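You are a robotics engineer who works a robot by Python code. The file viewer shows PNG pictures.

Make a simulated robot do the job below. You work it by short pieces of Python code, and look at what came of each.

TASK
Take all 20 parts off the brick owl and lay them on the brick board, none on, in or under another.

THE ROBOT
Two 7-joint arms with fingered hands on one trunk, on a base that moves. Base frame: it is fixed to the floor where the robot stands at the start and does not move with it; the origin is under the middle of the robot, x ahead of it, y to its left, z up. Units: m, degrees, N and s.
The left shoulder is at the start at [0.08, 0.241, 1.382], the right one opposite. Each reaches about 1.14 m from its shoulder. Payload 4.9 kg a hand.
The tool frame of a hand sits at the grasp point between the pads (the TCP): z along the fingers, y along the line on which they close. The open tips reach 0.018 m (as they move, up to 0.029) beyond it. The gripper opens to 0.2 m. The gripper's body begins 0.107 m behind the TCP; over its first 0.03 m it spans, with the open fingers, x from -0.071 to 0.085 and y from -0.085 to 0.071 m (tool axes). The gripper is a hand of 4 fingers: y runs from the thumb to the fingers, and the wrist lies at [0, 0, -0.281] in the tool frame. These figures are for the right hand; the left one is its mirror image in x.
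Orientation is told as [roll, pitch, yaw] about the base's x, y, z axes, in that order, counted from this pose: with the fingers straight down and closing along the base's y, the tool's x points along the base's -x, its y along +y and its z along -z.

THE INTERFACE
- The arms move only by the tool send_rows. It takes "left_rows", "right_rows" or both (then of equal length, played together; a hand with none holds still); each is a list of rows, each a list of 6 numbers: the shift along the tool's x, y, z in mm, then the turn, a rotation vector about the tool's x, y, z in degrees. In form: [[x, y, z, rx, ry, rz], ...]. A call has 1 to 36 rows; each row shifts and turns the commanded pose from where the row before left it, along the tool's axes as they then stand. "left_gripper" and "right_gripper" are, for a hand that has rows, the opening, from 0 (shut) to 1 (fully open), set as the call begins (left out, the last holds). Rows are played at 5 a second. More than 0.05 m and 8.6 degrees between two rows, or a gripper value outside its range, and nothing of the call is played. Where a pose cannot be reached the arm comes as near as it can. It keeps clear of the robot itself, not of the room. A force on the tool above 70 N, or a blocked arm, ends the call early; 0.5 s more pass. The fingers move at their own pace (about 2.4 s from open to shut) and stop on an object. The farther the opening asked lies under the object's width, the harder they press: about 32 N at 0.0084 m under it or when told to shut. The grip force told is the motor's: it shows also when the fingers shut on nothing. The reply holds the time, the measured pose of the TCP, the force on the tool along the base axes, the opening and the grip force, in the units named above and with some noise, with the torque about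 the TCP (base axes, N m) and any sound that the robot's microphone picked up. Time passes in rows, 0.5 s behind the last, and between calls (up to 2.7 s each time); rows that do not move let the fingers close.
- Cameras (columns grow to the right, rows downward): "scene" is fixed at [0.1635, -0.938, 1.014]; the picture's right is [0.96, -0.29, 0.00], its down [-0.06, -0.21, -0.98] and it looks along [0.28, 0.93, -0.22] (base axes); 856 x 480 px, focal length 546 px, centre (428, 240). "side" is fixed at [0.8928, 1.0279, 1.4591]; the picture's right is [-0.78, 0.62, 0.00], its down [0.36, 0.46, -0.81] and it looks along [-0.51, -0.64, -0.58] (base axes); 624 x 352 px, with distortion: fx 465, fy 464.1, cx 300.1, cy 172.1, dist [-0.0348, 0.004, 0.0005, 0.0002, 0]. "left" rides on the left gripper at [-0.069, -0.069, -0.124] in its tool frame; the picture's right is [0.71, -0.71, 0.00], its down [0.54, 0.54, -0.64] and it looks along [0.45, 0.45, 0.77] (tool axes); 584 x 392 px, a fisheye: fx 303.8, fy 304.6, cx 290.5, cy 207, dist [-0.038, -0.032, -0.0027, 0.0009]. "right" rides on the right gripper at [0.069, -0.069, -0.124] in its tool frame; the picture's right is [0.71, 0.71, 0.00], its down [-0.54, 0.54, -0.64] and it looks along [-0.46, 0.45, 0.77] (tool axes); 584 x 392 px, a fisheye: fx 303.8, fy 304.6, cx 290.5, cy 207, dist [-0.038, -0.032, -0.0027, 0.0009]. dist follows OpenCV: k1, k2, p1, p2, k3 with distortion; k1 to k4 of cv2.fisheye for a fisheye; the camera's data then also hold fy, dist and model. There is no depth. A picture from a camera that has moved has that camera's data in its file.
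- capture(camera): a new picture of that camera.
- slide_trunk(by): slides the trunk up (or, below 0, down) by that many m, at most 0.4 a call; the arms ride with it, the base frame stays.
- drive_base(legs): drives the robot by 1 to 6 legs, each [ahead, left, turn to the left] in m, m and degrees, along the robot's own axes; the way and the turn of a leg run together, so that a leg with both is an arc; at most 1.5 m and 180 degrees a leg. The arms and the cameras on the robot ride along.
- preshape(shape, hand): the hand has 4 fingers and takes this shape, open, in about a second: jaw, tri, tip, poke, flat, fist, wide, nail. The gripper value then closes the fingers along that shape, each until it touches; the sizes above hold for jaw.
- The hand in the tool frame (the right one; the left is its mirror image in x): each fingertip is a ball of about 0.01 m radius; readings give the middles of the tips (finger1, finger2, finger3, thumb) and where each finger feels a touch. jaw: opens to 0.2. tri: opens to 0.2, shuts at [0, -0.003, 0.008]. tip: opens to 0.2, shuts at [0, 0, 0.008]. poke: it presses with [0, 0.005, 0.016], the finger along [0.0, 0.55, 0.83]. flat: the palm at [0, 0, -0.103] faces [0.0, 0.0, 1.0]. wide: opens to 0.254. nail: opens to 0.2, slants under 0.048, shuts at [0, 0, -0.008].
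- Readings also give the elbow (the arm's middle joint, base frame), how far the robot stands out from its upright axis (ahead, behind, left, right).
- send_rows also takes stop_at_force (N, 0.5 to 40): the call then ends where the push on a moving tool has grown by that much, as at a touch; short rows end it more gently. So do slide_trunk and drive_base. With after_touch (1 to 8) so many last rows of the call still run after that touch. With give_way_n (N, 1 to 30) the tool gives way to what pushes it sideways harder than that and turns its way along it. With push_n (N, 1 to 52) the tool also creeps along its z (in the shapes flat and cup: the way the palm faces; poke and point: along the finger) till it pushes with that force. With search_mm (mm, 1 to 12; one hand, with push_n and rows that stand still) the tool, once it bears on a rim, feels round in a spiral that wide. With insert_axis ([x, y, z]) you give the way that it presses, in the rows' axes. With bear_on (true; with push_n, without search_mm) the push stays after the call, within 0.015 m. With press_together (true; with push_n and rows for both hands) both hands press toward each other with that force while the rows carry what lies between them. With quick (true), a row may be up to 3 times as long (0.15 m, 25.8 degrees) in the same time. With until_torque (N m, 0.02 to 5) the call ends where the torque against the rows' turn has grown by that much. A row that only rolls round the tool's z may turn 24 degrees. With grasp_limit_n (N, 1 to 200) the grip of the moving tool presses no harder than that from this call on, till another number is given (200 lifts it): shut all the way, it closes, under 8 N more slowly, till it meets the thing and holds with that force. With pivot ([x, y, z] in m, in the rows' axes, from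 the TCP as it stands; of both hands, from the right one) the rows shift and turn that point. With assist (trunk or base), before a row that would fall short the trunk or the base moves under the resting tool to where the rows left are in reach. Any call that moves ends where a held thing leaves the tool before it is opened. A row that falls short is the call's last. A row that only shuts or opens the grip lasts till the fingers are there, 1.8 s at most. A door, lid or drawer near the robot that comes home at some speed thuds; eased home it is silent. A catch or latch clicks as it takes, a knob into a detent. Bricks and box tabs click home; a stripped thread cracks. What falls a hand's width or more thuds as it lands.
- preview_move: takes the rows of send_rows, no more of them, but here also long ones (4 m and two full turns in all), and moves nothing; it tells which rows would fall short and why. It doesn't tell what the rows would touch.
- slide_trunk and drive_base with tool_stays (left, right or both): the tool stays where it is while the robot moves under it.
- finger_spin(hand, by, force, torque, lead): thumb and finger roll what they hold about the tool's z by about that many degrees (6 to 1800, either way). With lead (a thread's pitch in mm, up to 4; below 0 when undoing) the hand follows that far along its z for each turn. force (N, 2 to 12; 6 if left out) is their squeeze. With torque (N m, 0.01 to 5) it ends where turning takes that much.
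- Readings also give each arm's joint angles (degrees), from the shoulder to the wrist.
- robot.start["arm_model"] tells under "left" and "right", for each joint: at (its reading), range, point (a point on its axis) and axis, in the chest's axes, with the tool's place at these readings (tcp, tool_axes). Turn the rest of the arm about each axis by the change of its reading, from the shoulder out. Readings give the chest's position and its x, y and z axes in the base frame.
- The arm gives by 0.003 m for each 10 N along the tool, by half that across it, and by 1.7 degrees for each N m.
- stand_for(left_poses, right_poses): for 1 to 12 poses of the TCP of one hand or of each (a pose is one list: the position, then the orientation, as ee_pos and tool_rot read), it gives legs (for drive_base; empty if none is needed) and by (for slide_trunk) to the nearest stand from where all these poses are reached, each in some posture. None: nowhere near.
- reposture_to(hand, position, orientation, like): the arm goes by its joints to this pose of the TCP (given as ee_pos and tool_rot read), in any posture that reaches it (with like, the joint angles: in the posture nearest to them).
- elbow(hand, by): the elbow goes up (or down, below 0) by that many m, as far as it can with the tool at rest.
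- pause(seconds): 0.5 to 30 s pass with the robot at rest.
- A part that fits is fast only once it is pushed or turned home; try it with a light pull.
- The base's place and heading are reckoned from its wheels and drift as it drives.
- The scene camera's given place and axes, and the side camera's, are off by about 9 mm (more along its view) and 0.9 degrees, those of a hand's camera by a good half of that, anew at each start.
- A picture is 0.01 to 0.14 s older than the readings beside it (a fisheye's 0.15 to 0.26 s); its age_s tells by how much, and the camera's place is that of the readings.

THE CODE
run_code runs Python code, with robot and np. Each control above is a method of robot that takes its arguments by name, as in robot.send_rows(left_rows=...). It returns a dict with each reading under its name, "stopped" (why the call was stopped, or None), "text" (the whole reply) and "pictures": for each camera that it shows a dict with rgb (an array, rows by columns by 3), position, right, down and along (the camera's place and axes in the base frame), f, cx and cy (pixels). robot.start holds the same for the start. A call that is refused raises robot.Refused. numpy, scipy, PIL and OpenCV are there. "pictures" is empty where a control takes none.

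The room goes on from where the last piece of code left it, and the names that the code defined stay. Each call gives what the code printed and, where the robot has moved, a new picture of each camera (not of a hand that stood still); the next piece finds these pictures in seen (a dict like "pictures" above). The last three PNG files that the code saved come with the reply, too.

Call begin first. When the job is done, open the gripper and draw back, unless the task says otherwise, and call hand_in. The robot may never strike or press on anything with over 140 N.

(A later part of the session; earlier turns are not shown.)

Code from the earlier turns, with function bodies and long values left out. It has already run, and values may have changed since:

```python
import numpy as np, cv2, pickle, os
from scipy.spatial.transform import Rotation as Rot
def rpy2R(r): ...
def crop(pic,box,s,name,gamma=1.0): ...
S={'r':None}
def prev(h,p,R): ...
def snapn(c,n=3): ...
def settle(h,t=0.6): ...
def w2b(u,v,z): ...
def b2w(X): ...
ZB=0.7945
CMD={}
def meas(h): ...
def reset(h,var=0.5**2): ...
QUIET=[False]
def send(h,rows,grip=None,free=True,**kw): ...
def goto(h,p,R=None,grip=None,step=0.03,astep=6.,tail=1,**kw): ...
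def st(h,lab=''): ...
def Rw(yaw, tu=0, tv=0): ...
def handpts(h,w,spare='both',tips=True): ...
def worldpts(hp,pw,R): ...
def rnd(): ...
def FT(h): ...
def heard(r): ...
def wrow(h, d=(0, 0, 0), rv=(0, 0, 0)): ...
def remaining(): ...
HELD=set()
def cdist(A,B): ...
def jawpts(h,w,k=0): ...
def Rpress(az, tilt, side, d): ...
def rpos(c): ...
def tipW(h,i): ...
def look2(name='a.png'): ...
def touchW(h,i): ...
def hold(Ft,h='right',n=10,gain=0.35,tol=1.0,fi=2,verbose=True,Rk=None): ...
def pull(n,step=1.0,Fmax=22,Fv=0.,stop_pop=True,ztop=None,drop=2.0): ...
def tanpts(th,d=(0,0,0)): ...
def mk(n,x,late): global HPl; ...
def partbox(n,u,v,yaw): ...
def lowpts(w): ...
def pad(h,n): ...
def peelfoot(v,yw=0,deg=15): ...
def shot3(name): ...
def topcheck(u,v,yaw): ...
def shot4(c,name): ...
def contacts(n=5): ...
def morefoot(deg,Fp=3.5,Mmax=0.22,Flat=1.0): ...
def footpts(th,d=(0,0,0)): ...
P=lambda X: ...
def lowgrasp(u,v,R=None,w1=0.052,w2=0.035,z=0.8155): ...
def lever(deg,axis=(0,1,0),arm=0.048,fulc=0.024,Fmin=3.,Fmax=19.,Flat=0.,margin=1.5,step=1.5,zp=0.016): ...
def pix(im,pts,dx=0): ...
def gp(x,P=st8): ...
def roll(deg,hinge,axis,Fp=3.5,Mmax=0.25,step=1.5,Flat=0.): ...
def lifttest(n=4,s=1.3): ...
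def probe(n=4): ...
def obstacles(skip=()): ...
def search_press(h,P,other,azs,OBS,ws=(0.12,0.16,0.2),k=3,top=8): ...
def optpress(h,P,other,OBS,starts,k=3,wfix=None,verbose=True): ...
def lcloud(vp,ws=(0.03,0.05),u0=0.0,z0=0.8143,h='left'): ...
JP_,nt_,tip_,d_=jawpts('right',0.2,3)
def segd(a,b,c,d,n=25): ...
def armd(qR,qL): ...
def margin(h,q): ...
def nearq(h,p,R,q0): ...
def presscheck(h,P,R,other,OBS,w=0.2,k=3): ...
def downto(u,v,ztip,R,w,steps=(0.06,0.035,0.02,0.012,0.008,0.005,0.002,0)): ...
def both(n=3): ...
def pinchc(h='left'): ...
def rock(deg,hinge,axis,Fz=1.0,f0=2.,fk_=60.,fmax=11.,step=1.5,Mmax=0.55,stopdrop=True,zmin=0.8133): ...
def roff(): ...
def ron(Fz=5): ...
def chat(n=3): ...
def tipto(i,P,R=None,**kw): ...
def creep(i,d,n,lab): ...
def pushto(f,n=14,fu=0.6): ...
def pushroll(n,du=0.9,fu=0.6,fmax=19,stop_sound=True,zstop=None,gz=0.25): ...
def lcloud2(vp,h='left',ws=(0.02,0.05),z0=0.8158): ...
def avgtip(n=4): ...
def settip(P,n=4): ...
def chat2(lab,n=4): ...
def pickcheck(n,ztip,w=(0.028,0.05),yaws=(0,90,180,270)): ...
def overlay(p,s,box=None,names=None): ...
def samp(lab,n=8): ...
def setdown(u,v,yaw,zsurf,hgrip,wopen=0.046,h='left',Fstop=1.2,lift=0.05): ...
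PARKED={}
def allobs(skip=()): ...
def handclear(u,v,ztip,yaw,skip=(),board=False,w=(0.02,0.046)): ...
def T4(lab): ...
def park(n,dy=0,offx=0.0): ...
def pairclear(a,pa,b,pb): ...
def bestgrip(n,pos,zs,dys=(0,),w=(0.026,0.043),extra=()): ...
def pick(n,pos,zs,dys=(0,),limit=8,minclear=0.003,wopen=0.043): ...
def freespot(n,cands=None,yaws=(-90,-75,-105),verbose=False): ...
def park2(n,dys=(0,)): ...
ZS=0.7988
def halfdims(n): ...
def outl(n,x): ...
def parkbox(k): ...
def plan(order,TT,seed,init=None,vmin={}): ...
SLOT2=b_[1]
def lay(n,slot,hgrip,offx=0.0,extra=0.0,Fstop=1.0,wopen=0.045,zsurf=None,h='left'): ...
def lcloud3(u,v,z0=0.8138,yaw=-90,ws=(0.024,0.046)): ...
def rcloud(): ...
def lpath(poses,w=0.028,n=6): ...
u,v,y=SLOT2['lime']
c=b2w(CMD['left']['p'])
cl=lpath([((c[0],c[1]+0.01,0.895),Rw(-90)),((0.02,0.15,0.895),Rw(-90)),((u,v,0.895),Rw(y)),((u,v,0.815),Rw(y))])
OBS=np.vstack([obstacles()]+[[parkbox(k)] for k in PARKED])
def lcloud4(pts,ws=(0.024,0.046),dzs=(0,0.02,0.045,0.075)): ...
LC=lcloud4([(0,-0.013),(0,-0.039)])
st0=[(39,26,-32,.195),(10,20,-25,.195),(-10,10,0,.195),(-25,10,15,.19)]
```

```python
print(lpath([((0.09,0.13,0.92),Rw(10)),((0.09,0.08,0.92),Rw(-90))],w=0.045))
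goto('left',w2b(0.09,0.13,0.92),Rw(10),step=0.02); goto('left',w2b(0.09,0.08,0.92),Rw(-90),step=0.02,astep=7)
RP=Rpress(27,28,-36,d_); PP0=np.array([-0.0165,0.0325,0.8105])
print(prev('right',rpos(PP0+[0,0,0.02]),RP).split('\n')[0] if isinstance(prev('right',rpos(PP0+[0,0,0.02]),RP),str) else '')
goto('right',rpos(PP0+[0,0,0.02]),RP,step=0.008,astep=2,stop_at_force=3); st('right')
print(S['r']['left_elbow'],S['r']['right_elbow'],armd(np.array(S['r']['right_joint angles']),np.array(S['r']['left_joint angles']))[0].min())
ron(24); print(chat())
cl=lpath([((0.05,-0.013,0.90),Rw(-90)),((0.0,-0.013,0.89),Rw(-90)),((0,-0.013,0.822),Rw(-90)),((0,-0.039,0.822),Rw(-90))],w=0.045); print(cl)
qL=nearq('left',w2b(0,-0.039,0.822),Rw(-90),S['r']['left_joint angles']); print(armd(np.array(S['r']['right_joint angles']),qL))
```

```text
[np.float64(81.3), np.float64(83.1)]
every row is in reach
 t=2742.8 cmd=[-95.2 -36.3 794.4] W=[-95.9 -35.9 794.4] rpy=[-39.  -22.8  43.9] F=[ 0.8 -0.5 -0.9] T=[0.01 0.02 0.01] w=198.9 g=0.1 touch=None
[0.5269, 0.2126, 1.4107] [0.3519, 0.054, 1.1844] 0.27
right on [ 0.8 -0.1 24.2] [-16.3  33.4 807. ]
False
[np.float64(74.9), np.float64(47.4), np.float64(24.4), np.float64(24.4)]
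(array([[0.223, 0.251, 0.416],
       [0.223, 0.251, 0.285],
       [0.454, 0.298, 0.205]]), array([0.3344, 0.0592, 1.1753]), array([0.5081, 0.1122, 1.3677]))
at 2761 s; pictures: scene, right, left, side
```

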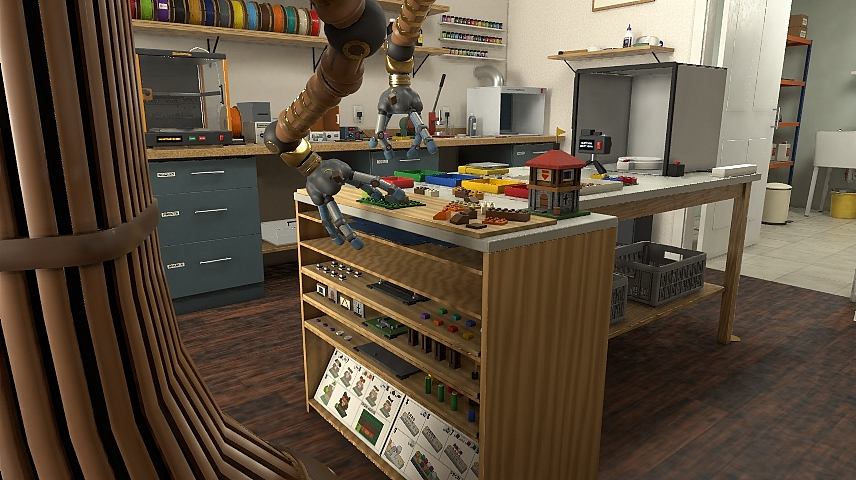

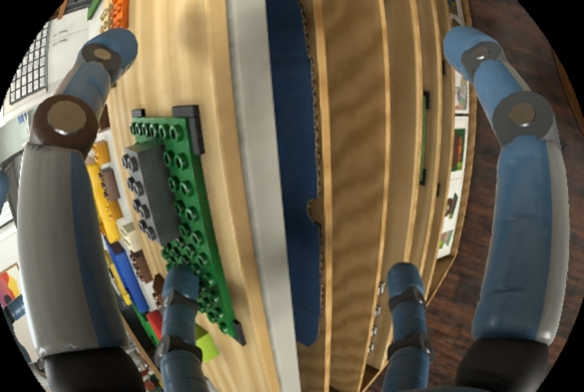

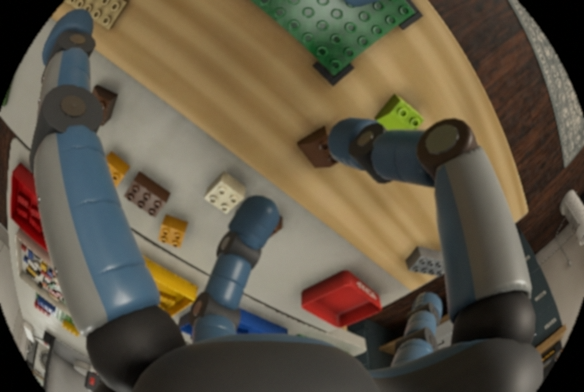

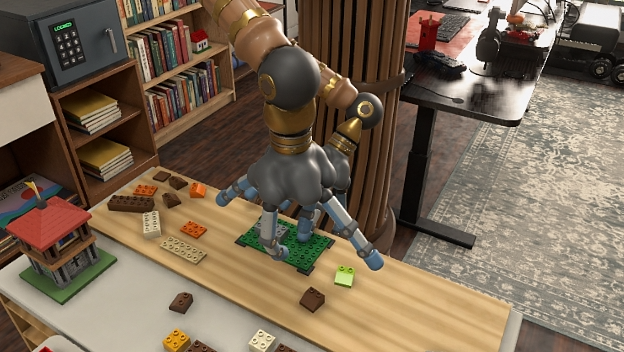

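```python
goto('left',w2b(0.05,-0.013,0.90),Rw(-90),step=0.02,grip=0.22); goto('left',w2b(-0.0005,-0.013,0.89),Rw(-90),step=0.015,stop_at_force=3)
ok=downto(-0.0005,-0.013,0.8165,Rw(-90),0.044,steps=(0.04,0.025,0.015,0.008,0.004,0))
if ok:
    a=avgtip(4); print(np.round(a*1000,1)); send('left',[wrow('left',(0,0,float(np.clip(814.2-a[2]*1000,-3.5,-1.0))))]+[[0]*6]*2,free=False)
    send('left',[[0]*6]*6,grip=0.0,grasp_limit_n=8,free=False); probe(1); both(1)
shot4((0,-0.02,0.81),'k6.png')
```

```text
at t=2771.8 cmd=[ -0.4 -13.  824.5] W=[  0.6 -13.2 824.9] rpy=[  0.1  -0.1 -90. ] F=[-0.1  0.  -0. ] T=[ 0.    0.01 -0.03] w=43.3 g=0.1 touch=None
[ -1.2 -14.7 817.2]
   w 27.3 g 7.8 gap 26.7 tipz [7.8 8. ] F [-0.7  1.4  0.1] T [-0.02  0.01 -0.04] [None, array([ 14.6, -13.4, 815. ]), None, array([-17. , -13.2, 813.4])] []
  R [ 2.5  1.5 25.6] [ 2.2  1.4 25.1] [ 1.87 -2.07 -0.1 ] [-15.5  33.4 808.5] [ -8.6  39.9 803.4] | L [-0.9  0.2 -0.2] [-0.6  0.   0.9] [0.01 0.03 0.04] [-23.8 -12.7 814.1] [-16.7 -12.5 813.6] [ 15.7 -12.6 814.1]
at 2779 s; pictures: scene, left, side, k6.png
```

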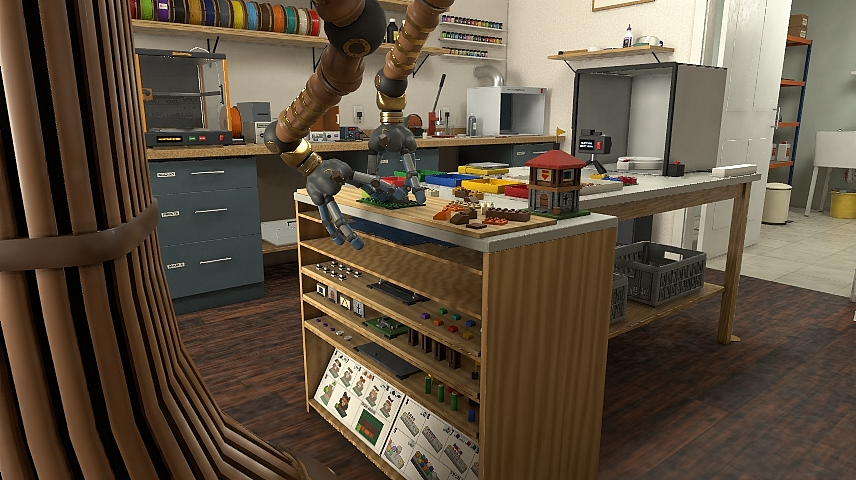

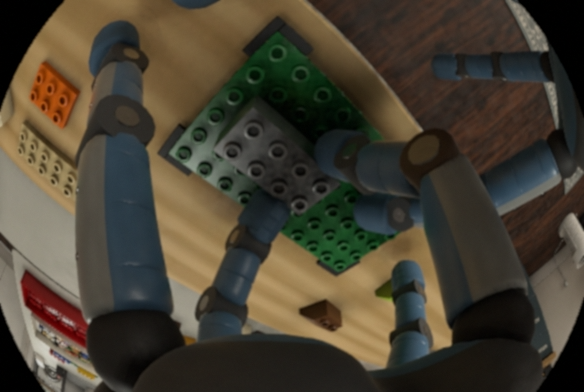

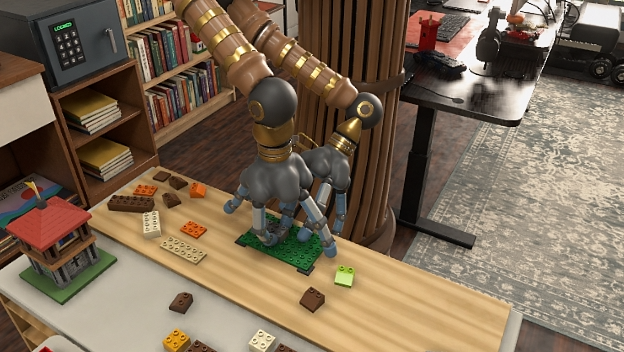

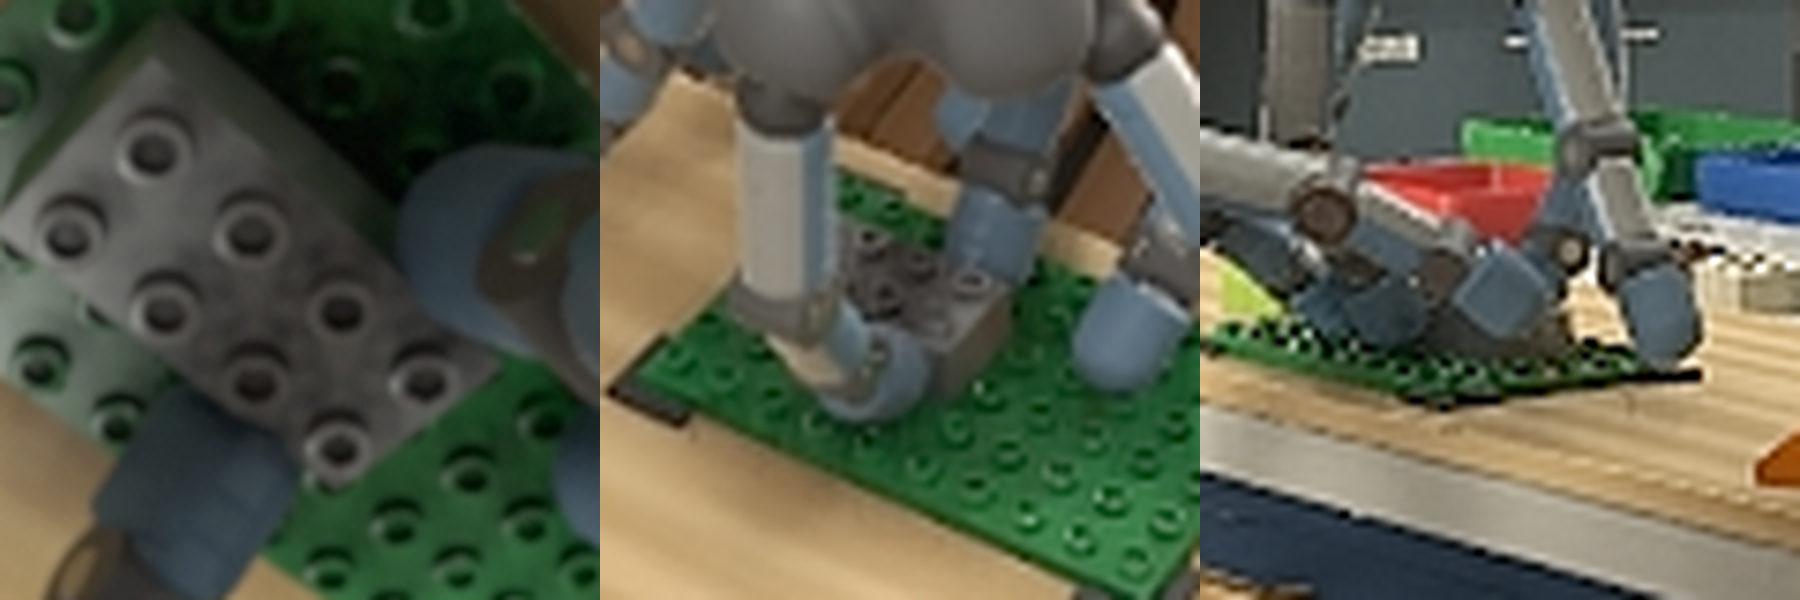

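```python
send('left',[[0]*6]*3,grip=0.0,grasp_limit_n=200,free=False); probe(1)
if S['r']['left_grip_width']>0.025 and touchW('left',1) is not None:
    pull(11,step=1.0,Fmax=13.5,stop_pop=False,ztop=ZS+0.0215,drop=2.5)
both(1)
shot4((0,-0.02,0.81),'k7.png')
```

```text
w 27.6 g 32.0 gap 23.9 tipz [6.7 6.5] F [-2.6  0.1 -0.2] T [ 0.   -0.02 -0.01] [None, array([ 14.7, -13.4, 814.4]), None, array([-16.7, -12.5, 814.5])] []
  pull [-1.6  1.6 -0. ] R [ 0.8  0.  25.2] w 27.6 tips [ 22.5   6.7 -21.4   6.5] z>seam 17.2 [ 14.6 -13.2 814.3] [-15.5 -12.9 814.7]  
  pull [-2.7  0.2 -2.5] R [ 1.5  0.7 25.5] w 27.3 tips [ 22.5   6.7 -21.4   6.5] z>seam 17.4 [ 14.8 -12.9 813.8] [-16.1 -13.3 814.5]  
  pull [-1.  -1.2 -4.6] R [ 1.3  0.1 25.2] w 27.3 tips [ 22.5   6.7 -21.4   6.5] z>seam 17.8 [ 15.2 -12.3 814.4] [-15.7 -12.6 814.7]  
  pull [ 0.1 -1.2 -7.1] R [ 0.7 -0.1 26.1] w 27.3 tips [ 22.4   8.  -21.4   6.5] z>seam 17.4 [ 15.4 -12.6 815.8] [-15.4 -13.3 815.9]  
  pull [ 1.  -0.8 -7.4] R [ 1.1  0.3 25.6] w 27.3 tips [ 22.4   8.  -21.4   6.5] z>seam 18.3 [ 15.1 -14.  816.6] [-15.8 -13.2 815.5]  
  pull [ 0.2  0.4 -8.4] R [ 2.4  1.1 25.8] w 27.3 tips [ 22.4   8.  -21.4   6.5] z>seam 19.0 [ 15.2 -13.6 816.8] [-15.9 -12.2 816.1]  
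  pull [-1.3  1.2 -8. ] R [ 2.   0.7 26.7] w 27.3 tips [ 22.6   7.2 -21.4   6.5] z>seam 20.5 [ 14.2 -13.  817. ] [-17.1 -13.  817.2] heard: pop 
  pull [ -1.4   2.9 -12.9] R [ 1.   0.4 26.8] w 27.3 tips [ 22.6   7.2 -21.4   6.5] z>seam 20.0 [ 14.5 -14.5 818.5] [-16.3 -14.4 819.1]  
  pull [  0.3   1.3 -12.8] R [-0.2 -0.3 26.9] w 27.3 tips [ 22.4   8.3 -21.4   6.5] z>seam 20.5 [ 14.6 -13.9 818.3] [-16.4 -13.4 819.2]  
  pull [ 0.  -2.4 -5.8] R [ 1.2  0.9 25.2] w 27.7 tips [ 22.7   7.  -20.5   7. ] z>seam 24.0 [ 14.5 -14.1 824.6] [-17.1 -14.2 824.2]  
  R [ 1.2  0.8 26. ] [ 1.9  0.2 25.7] [ 1.91 -2.1  -0.05] [-16.9  33.1 807.2] [ -9.   40.1 802.9] | L [ 0.3 -4.1 -4.5] [ 1.3 -5.3 -5.1] [ 0.09 -0.04  0.  ] [-21.2 -15.  823.4] [-15.4 -16.  822.1] [ 15.5 -16.2 823.2]
at 2788 s; pictures: scene, left, side, k7.png
```

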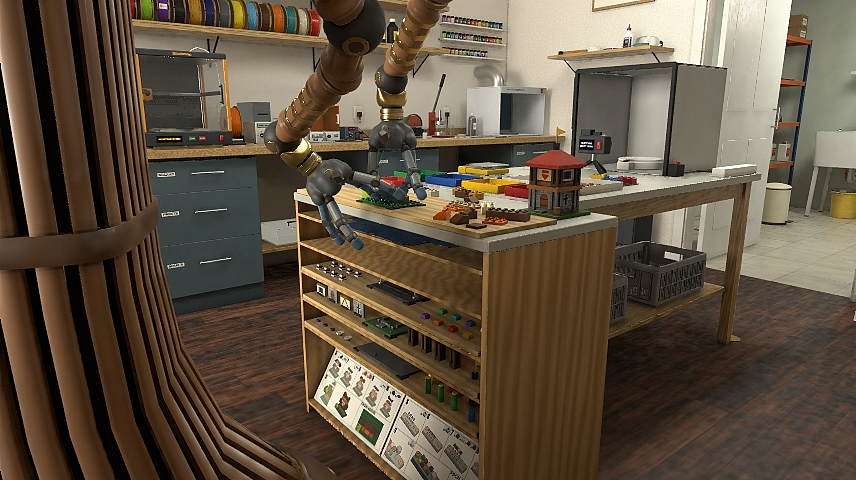

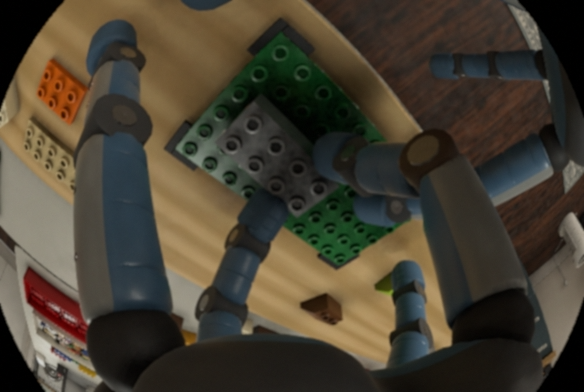

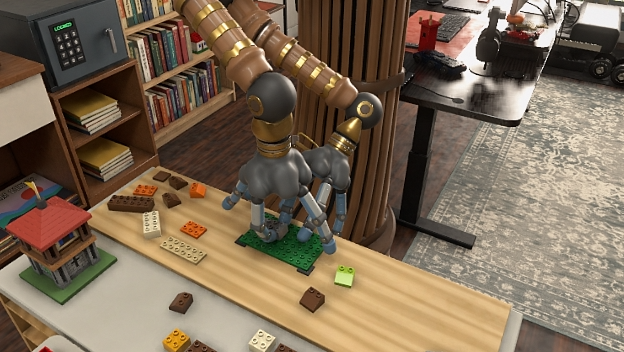

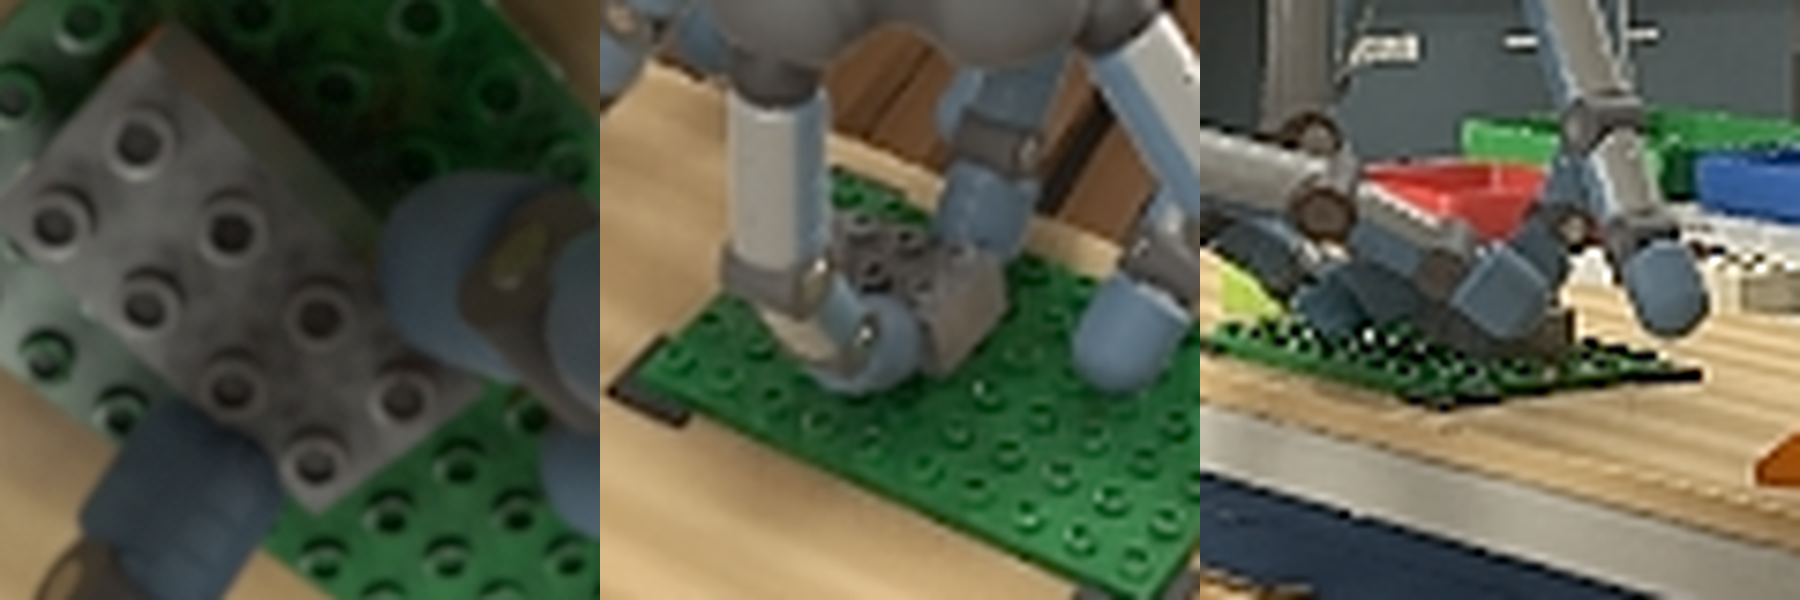

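```python
QUIET[0]=True
for i in range(6):
    F=FT('left')[0]
    if F[2]>-0.8 and abs(F[1])<1.5: break
    send('left',[wrow('left',(float(np.clip(F[0]*0.1,-.4,.4)),float(np.clip(F[1]*0.12,-.6,.6)),-0.5 if F[2]<-0.8 else 0))]+[[0]*6]*2,free=False)
print(np.round(FT('left')[0],1),np.round(pinchc()*1000,1))
send('left',[[0]*6]*3,grip=0.21,free=False); print(heard(S['r']))
a=avgtip(4); print(np.round(a*1000,1))
d=(np.array([-0.0005,-0.040,0.8143])-a)*1000
r=send('left',[wrow('left',(d[0]/6,d[1]/6,0))]*6+[wrow('left',(0,0,d[2]/4))]*4+[[0]*6],free=False,stop_at_force=3); print(r['stopped']); QUIET[0]=False
both(1)
if not r['stopped']:
    send('left',[[0]*6]*6,grip=0.0,grasp_limit_n=8,free=False); probe(1)
    if 0.025<S['r']['left_grip_width']<0.0305:
        send('left',[[0]*6]*3,grip=0.0,grasp_limit_n=28,free=False); probe(1)
        pull(12,step=1.0,Fmax=9,stop_pop=False,ztop=ZS+0.028,drop=9)
shot4((0,-0.03,0.815),'k8.png')
```

```text
[ 1.5 -1.5 -2.2] [ -0.7 -14.  822.3]
[]
[ -1.7 -14.9 821.3]
None
  R [ 1.5  0.5 25. ] [ 2.1 -0.1 24.5] [ 1.87 -2.11 -0.04] [-16.6  32.6 807. ] [ -8.3  39.4 801.7] | L [-0.2  0.   0. ] [ 0.3  0.1 -0.4] [-0.01 -0.01 -0.03] [-29.7 -40.3 813.5] None None
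   w 31.0 g 8.2 gap 25.7 tipz [6.8 8.4] F [-1.5 -1.1  0.8] T [-0.03  0.01 -0.03] [None, array([ 16.7, -40.5, 815.1]), None, array([-15.5, -40.8, 814.3])] []
at 2802 s; pictures: scene, left, side, k8.png
```

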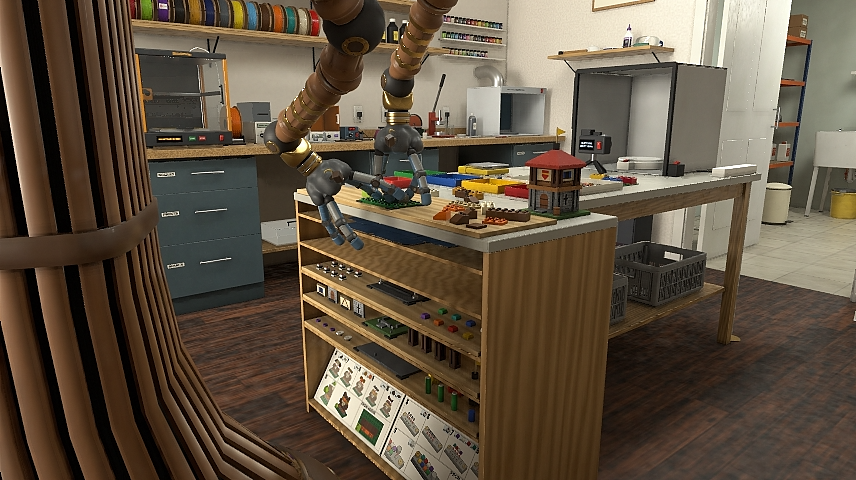

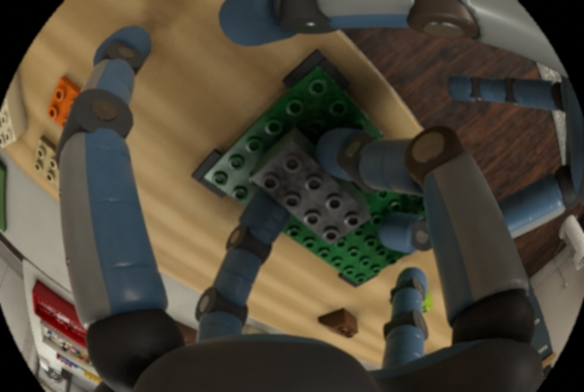

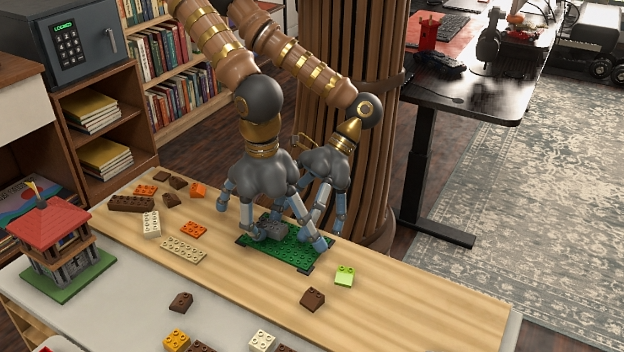

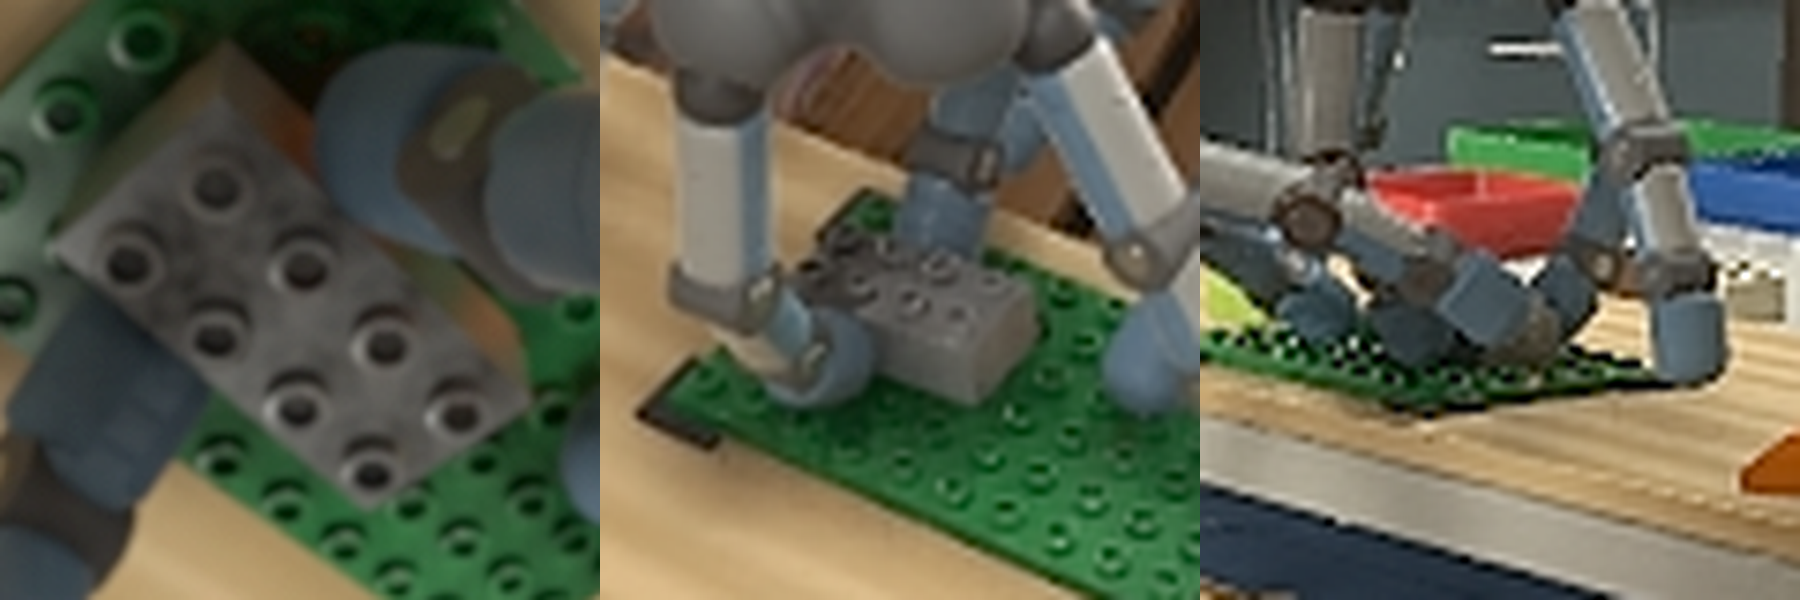

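```python
send('left',[[0]*6]*3,grip=0.0,grasp_limit_n=28,free=False); probe(1)
pull(13,step=1.0,Fmax=9,stop_pop=False,ztop=ZS+0.028,drop=9); both(1)
shot4((0,-0.03,0.815),'k9.png')
```

```text
w 30.6 g 28.0 gap 24.4 tipz [5.3 7. ] F [-1.1 -1.2  1.1] T [-0.02  0.02  0.  ] [None, array([ 16.5, -40.3, 815.2]), None, array([-16.2, -40.8, 814.2])] []
  pull [ 0.2 -0.4 -0.3] R [ 1.4  1.  24.9] w 30.6 tips [ 21.9   6.6 -23.6   7. ] z>seam 16.9 [ 14.8 -39.2 817.6] [-16.3 -39.4 816.7]  
  pull [ 0.1 -0.1 -0.2] R [ 1.5  0.4 24.8] w 30.6 tips [ 21.9   6.6 -23.6   7. ] z>seam 17.9 [ 14.9 -39.8 817.6] [-16.5 -41.  816.4]  
  pull [-0.   0.3 -0.4] R [ 0.9  0.3 25.2] w 30.6 tips [ 21.9   6.6 -23.6   7. ] z>seam 18.8 [ 13.7 -38.2 819.8] [-16.  -39.6 818.2]  
  pull [-0.3  0.1  0.1] R [ 0.5 -0.2 25. ] w 30.6 tips [ 21.9   6.6 -23.6   7. ] z>seam 20.0 [ 13.9 -38.6 819.6] [-16.3 -40.3 819.1]  
  pull [ 0.1 -0.2  0.1] R [ 0.6 -0.2 25. ] w 30.6 tips [ 21.9   6.6 -23.6   7. ] z>seam 21.0 [ 14.6 -39.2 820.8] [-16.5 -41.4 819.8]  
  pull [ 0.2  0.5 -0.1] R [ 1.8  0.4 25.1] w 30.6 tips [ 21.9   6.6 -23.6   7. ] z>seam 21.9 [ 13.7 -38.7 821.3] [-16.1 -40.2 820.3]  
  pull [-0.2 -0.2 -0.2] R [ 2.2  0.7 25.5] w 30.4 tips [ 20.8   5.7 -23.6   7. ] z>seam 23.3 [ 15.1 -41.1 822.1] [-16.1 -38.9 821. ]  
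  pull [0.3 0.2 0.5] R [ 1.3  0.  25.4] w 30.4 tips [ 21.1   6.8 -23.6   7. ] z>seam 24.0 [ 14.4 -39.6 823.6] [-15.7 -39.8 822.1]  
  pull [ 0.2  0.1 -0.2] R [ 0.8  0.2 25.3] w 30.4 tips [ 21.1   6.8 -23.6   7. ] z>seam 24.8 [ 15.3 -38.8 823.5] [-16.1 -39.3 823.1]  
  pull [-0.1  0.4  0. ] R [ 1.   0.3 25.2] w 30.4 tips [ 21.1   6.8 -23.6   7. ] z>seam 25.8 [ 14.9 -40.3 826.6] [-16.  -40.8 825.1]  
  pull [ 0.1  0.1 -0.2] R [ 1.6  0.6 25.4] w 30.4 tips [ 21.1   6.8 -23.6   7. ] z>seam 26.8 [ 14.3 -40.4 826.8] [-17.  -40.2 825.4]  
  pull [ 0.5  0.  -0.4] R [ 1.6  0.7 24.8] w 30.4 tips [ 21.1   6.8 -23.6   7. ] z>seam 27.7 [ 15.9 -39.2 827.8] [-15.  -39.1 827.8]  
  pull [-0.3  0.2 -0.1] R [ 1.7  0.5 24.9] w 30.5 tips [ 20.7   6.  -23.6   7. ] z>seam 29.2 [ 14.7 -40.1 828.6] [-17.1 -41.3 826.8]  
  R [ 1.4  0.6 25.1] [ 1.   0.9 25. ] [ 1.86 -2.12 -0.06] [-16.6  32.7 807.1] [ -8.4  38.2 802. ] | L [-0.3 -0.2 -0.2] [0.6 0.2 0.2] [ 0.02  0.   -0.03] [-23.5 -40.9 827.1] [-17.8 -40.7 826.5] [ 15.  -40.3 827.6]
at 2815 s; pictures: scene, left, side, k9.png
```

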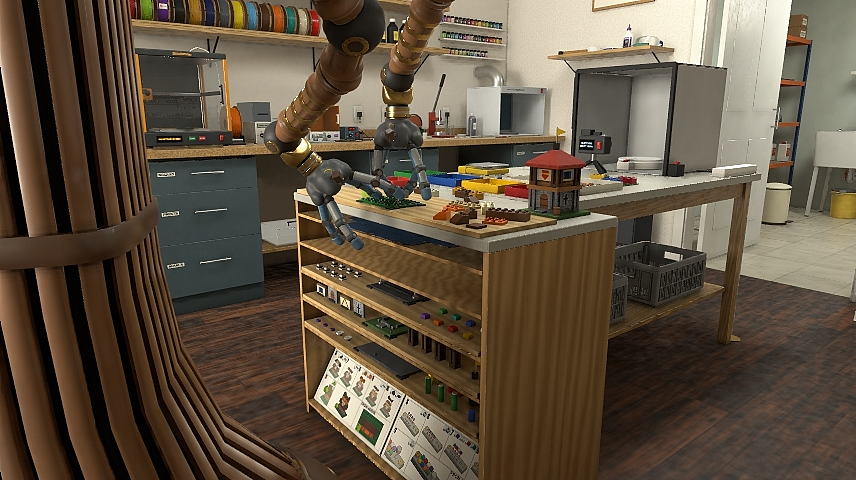

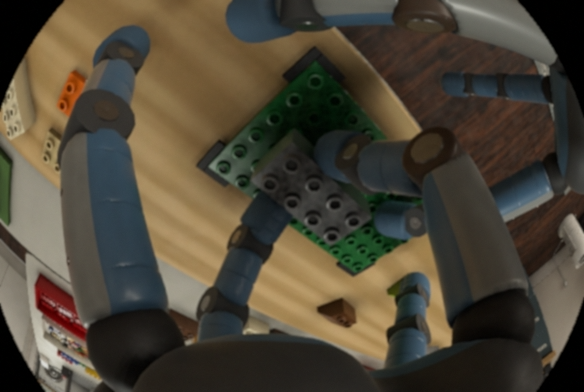

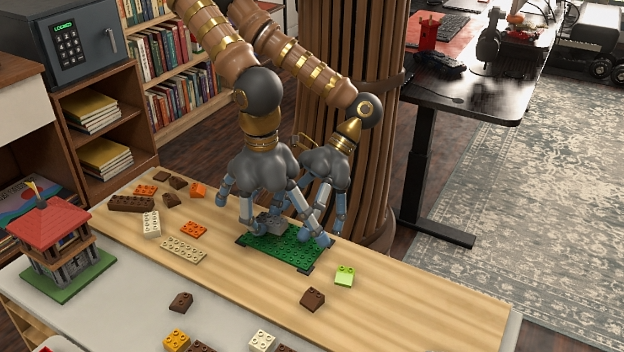

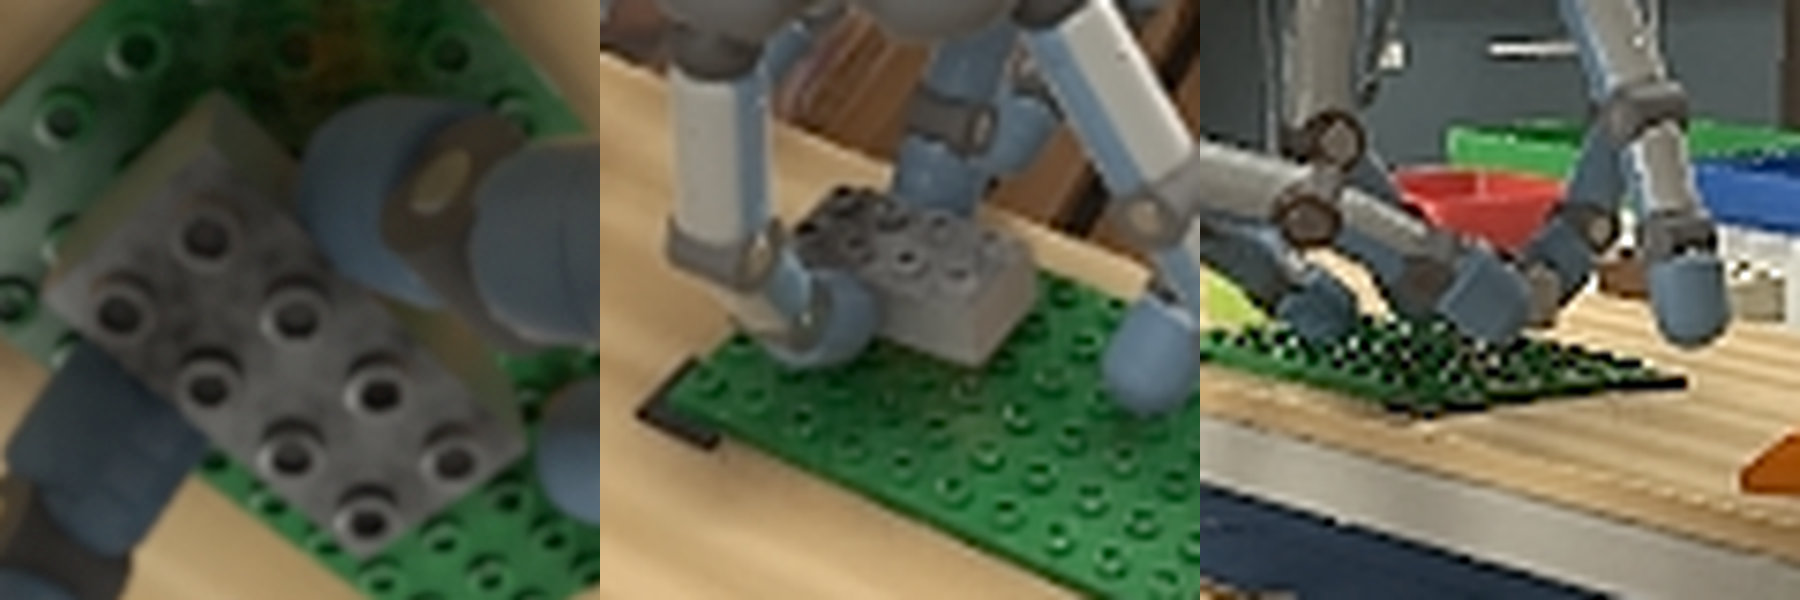

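```python
send('left',[wrow('left',(0.5,0,4))]*3+[[0]*6]*2,grip=0.0,grasp_limit_n=12,free=False); HELD.add('greyR'); reset('left')
cl=lpath([((0.01,-0.04,0.89),Rw(-90)),((0.09,-0.01,0.91),Rw(-90)),((0.09,0.13,0.92),Rw(-90))]); print(cl)
if min(cl)>8:
    goto('left',w2b(0.01,-0.04,0.89),Rw(-90),step=0.012); goto('left',w2b(0.09,-0.01,0.91),Rw(-90),step=0.02); goto('left',w2b(0.09,0.13,0.92),Rw(-90),step=0.02); st('left')
    roff(); send('right',[wrow('right',(0,0,4))]*6); reset('right')
    goto('right',rpos(PP0+[-0.05,-0.06,0.11]),RP,step=0.02); st('right')
    print(prev('right',np.array([0.47,0.10,0.96]),RP))
```

```text
[np.float64(31.1), np.float64(59.3), np.float64(104.2)]
 t=2821.0 cmd=[ 90.1 130.  918.6] W=[ 90.1 129.9 917.7] rpy=[  0.1  -0.  -89.6] F=[0.  0.3 0.4] T=[ 0.02 -0.04 -0.03] w=29.8 g=12.0 touch=[None, [0.4, 15.0, 7.1], None, [0.2, -16.8, 8.0]]
right off [-16.2  30.4 815.7] [-0.1 -0.7  0.5]
 t=2835.0 cmd=[-143.9  -96.5  885.4] W=[-143.5  -96.3  886. ] rpy=[-39.3 -22.4  44.6] F=[-0.3  0.  -0.1] T=[ 0.02 -0.04 -0.03] w=199.4 g=0.0 touch=None
every row is in reach
right fingertips at the last pose, as now bent (base frame): [[0.431, 0.008, 0.912], [0.41, 0.159, 0.89], [0.519, 0.191, 0.995], [0.54, 0.038, 1.019]]
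at 2835 s; pictures: scene, right, left, side
```

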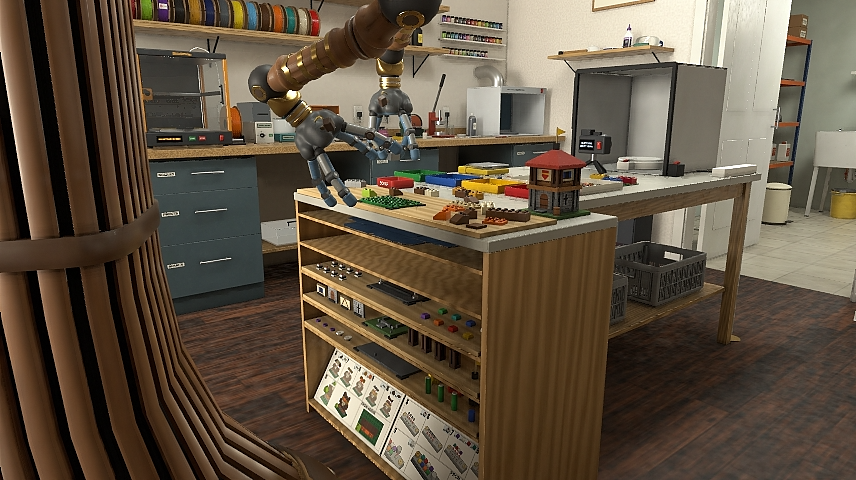

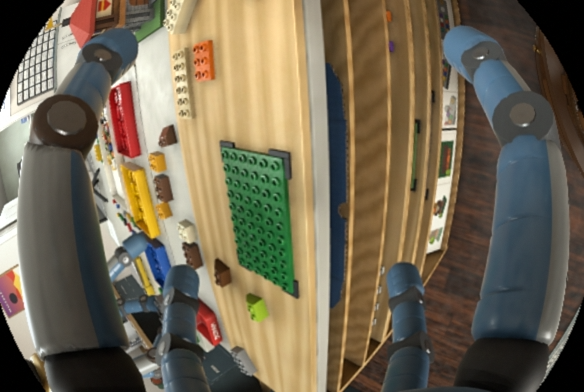

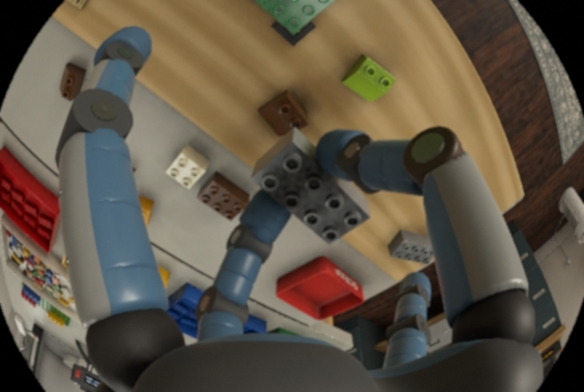

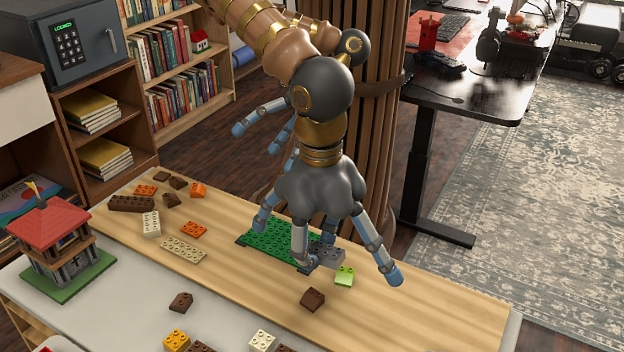

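```python
goto('right',np.array([0.47,0.10,0.96]),RP); Rpark=rpy2R([0,0,65]) if True else None
goto('right',np.array([0.56,-0.08,1.04]),Rpark); goto('right',np.array([0.56,-0.40,1.08]),Rpark); st('right'); print(S['r']['right_elbow'])
print(round(handclear(SLOT2['greyR'][0],SLOT2['greyR'][1],ZB+0.011,SLOT2['greyR'][2],('greyR',))*1000,1))
print(lay('greyR',SLOT2['greyR'],0.0115,offx=0.008,extra=0.002,Fstop=1.3,wopen=0.044))
settle('left',0.5); overlay(snapn('left',2),3,(130,30,450,330),names=['lime','greyR']).save('k10.png')
```

```text
t=2843.1 cmd=[-239.2 -837.3 1080.8] W=[-240.  -837.1 1081.3] rpy=[-0.   0.1 44.4] F=[ 0.5  0.1 -0.3] T=[-0.01  0.   -0.02] w=199.4 g=0.0 touch=None
[0.2388, -0.6495, 1.4684]
14.1
down [0.1, -0.5, 0.1, -0.2, 0.2, -0.3, 0.7, 1.4] tip above surface 11.3 w 30.4
[] t=2862.7 cmd=[ -0.5 217.9 884.3] W=[ -0.7 217.8 885. ] rpy=[ 0.1 -0.3 -8.6] F=[-0.7  0.9  0.8] T=[ 0.01 -0.04  0.03] w=44.1 g=0.0 touch=None
True
at 2863 s; pictures: scene, right, left, side, k10.png
```

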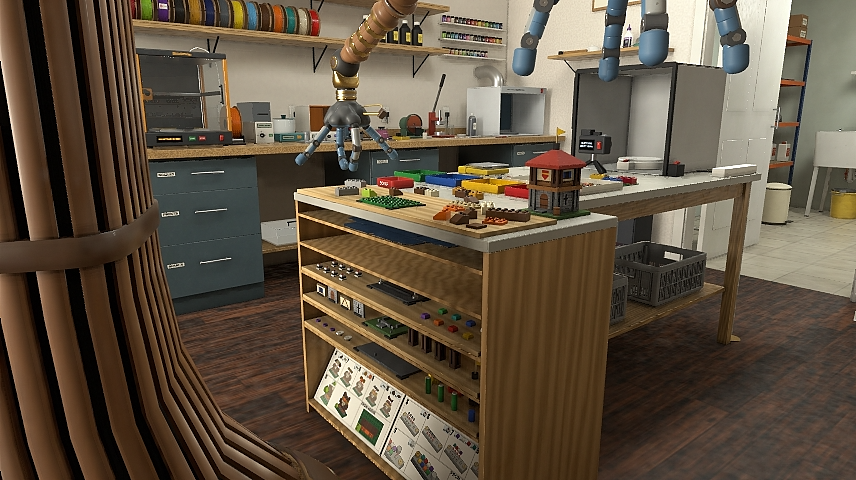

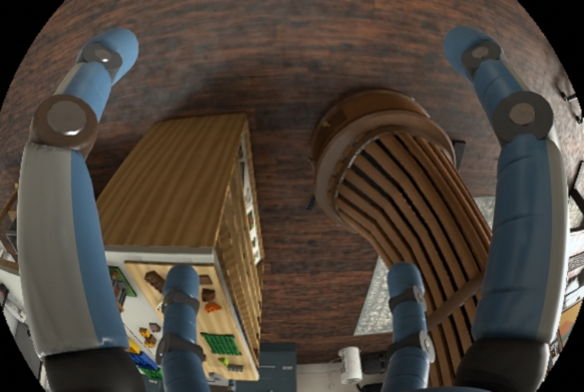

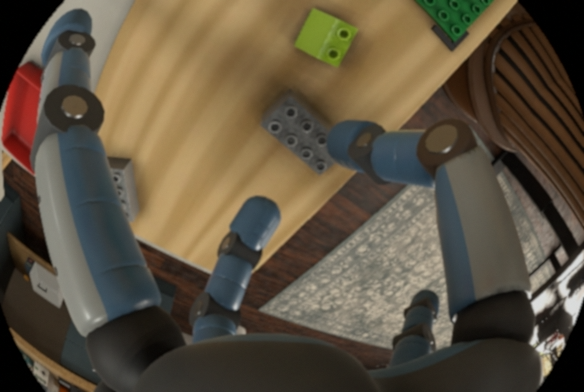

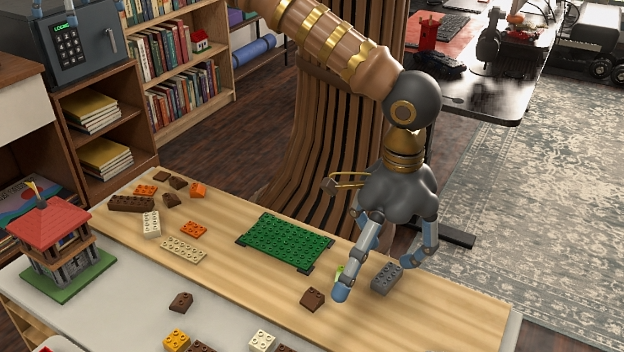

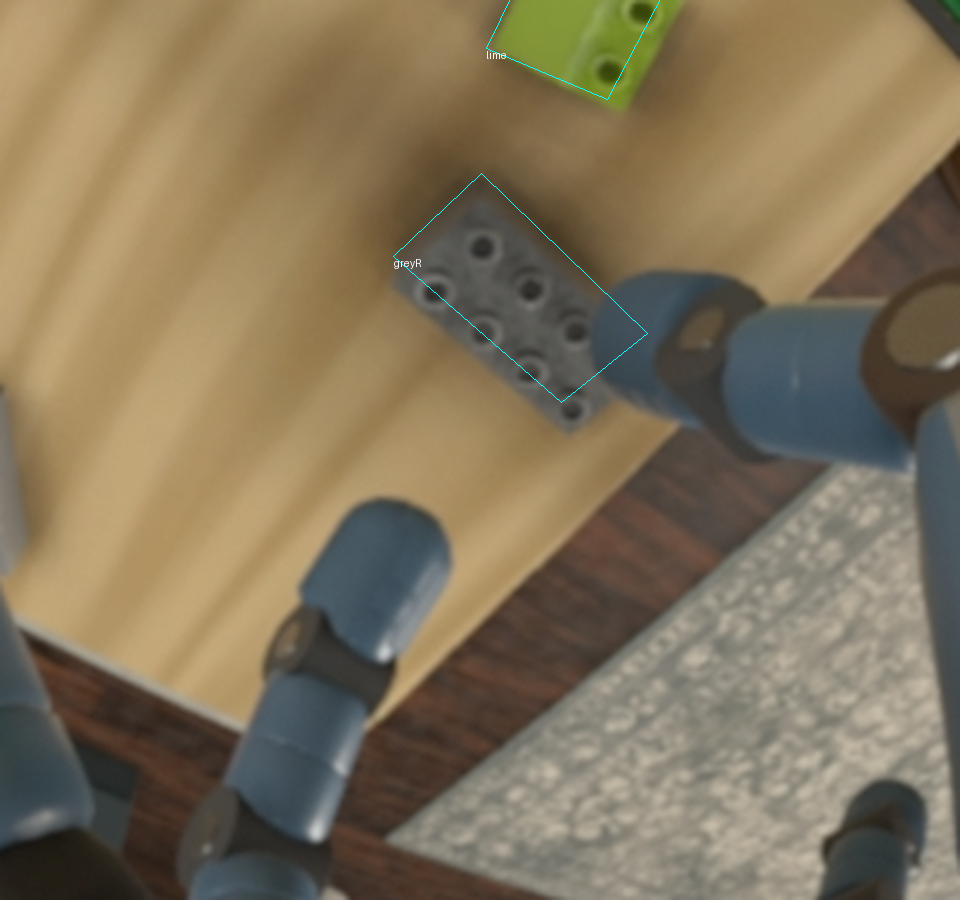

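```python
goto('left',w2b(-0.02,0.2,0.95),CMD['left']['R'],step=0.02)
Rf=rpy2R([0,0,-70]); print(prev('left',np.array([0.26,0.56,0.93]),Rf))
goto('left',np.array([0.26,0.56,0.93]),Rf,step=0.03); settle('left',0.6); print(S['r']['left_joint angles'],S['r']['left_elbow'])
q=snapn('left',3); S['qf1']=q
im=crop(q,(0,0,584,392),2.5,None,0.6); im.save('l1.png')
for yaw in (-90,90):
    print(yaw,robot.stand_for(left_poses=[[0.155,0.396,0.012,0,0,yaw],[0.155,0.396,0.15,0,0,yaw]])['text'])
```

```text
every row is in reach
left fingertips at the last pose, as now bent (base frame): [[0.31, 0.423, 0.945], [0.289, 0.571, 0.923], [0.211, 0.696, 0.942], [0.231, 0.55, 0.923]]
[-0.9, 87.0, 115.7, 135.6, -69.3, -74.9, -118.2] [0.5259, 0.2724, 1.3365]
-90 legs: [[0.075, -0.075, 0.0]]
by: -0.3
90 legs: [[0.075, -0.075, 0.0]]
by: -0.3
at 2868 s; pictures: scene, left, side, l1.png
```

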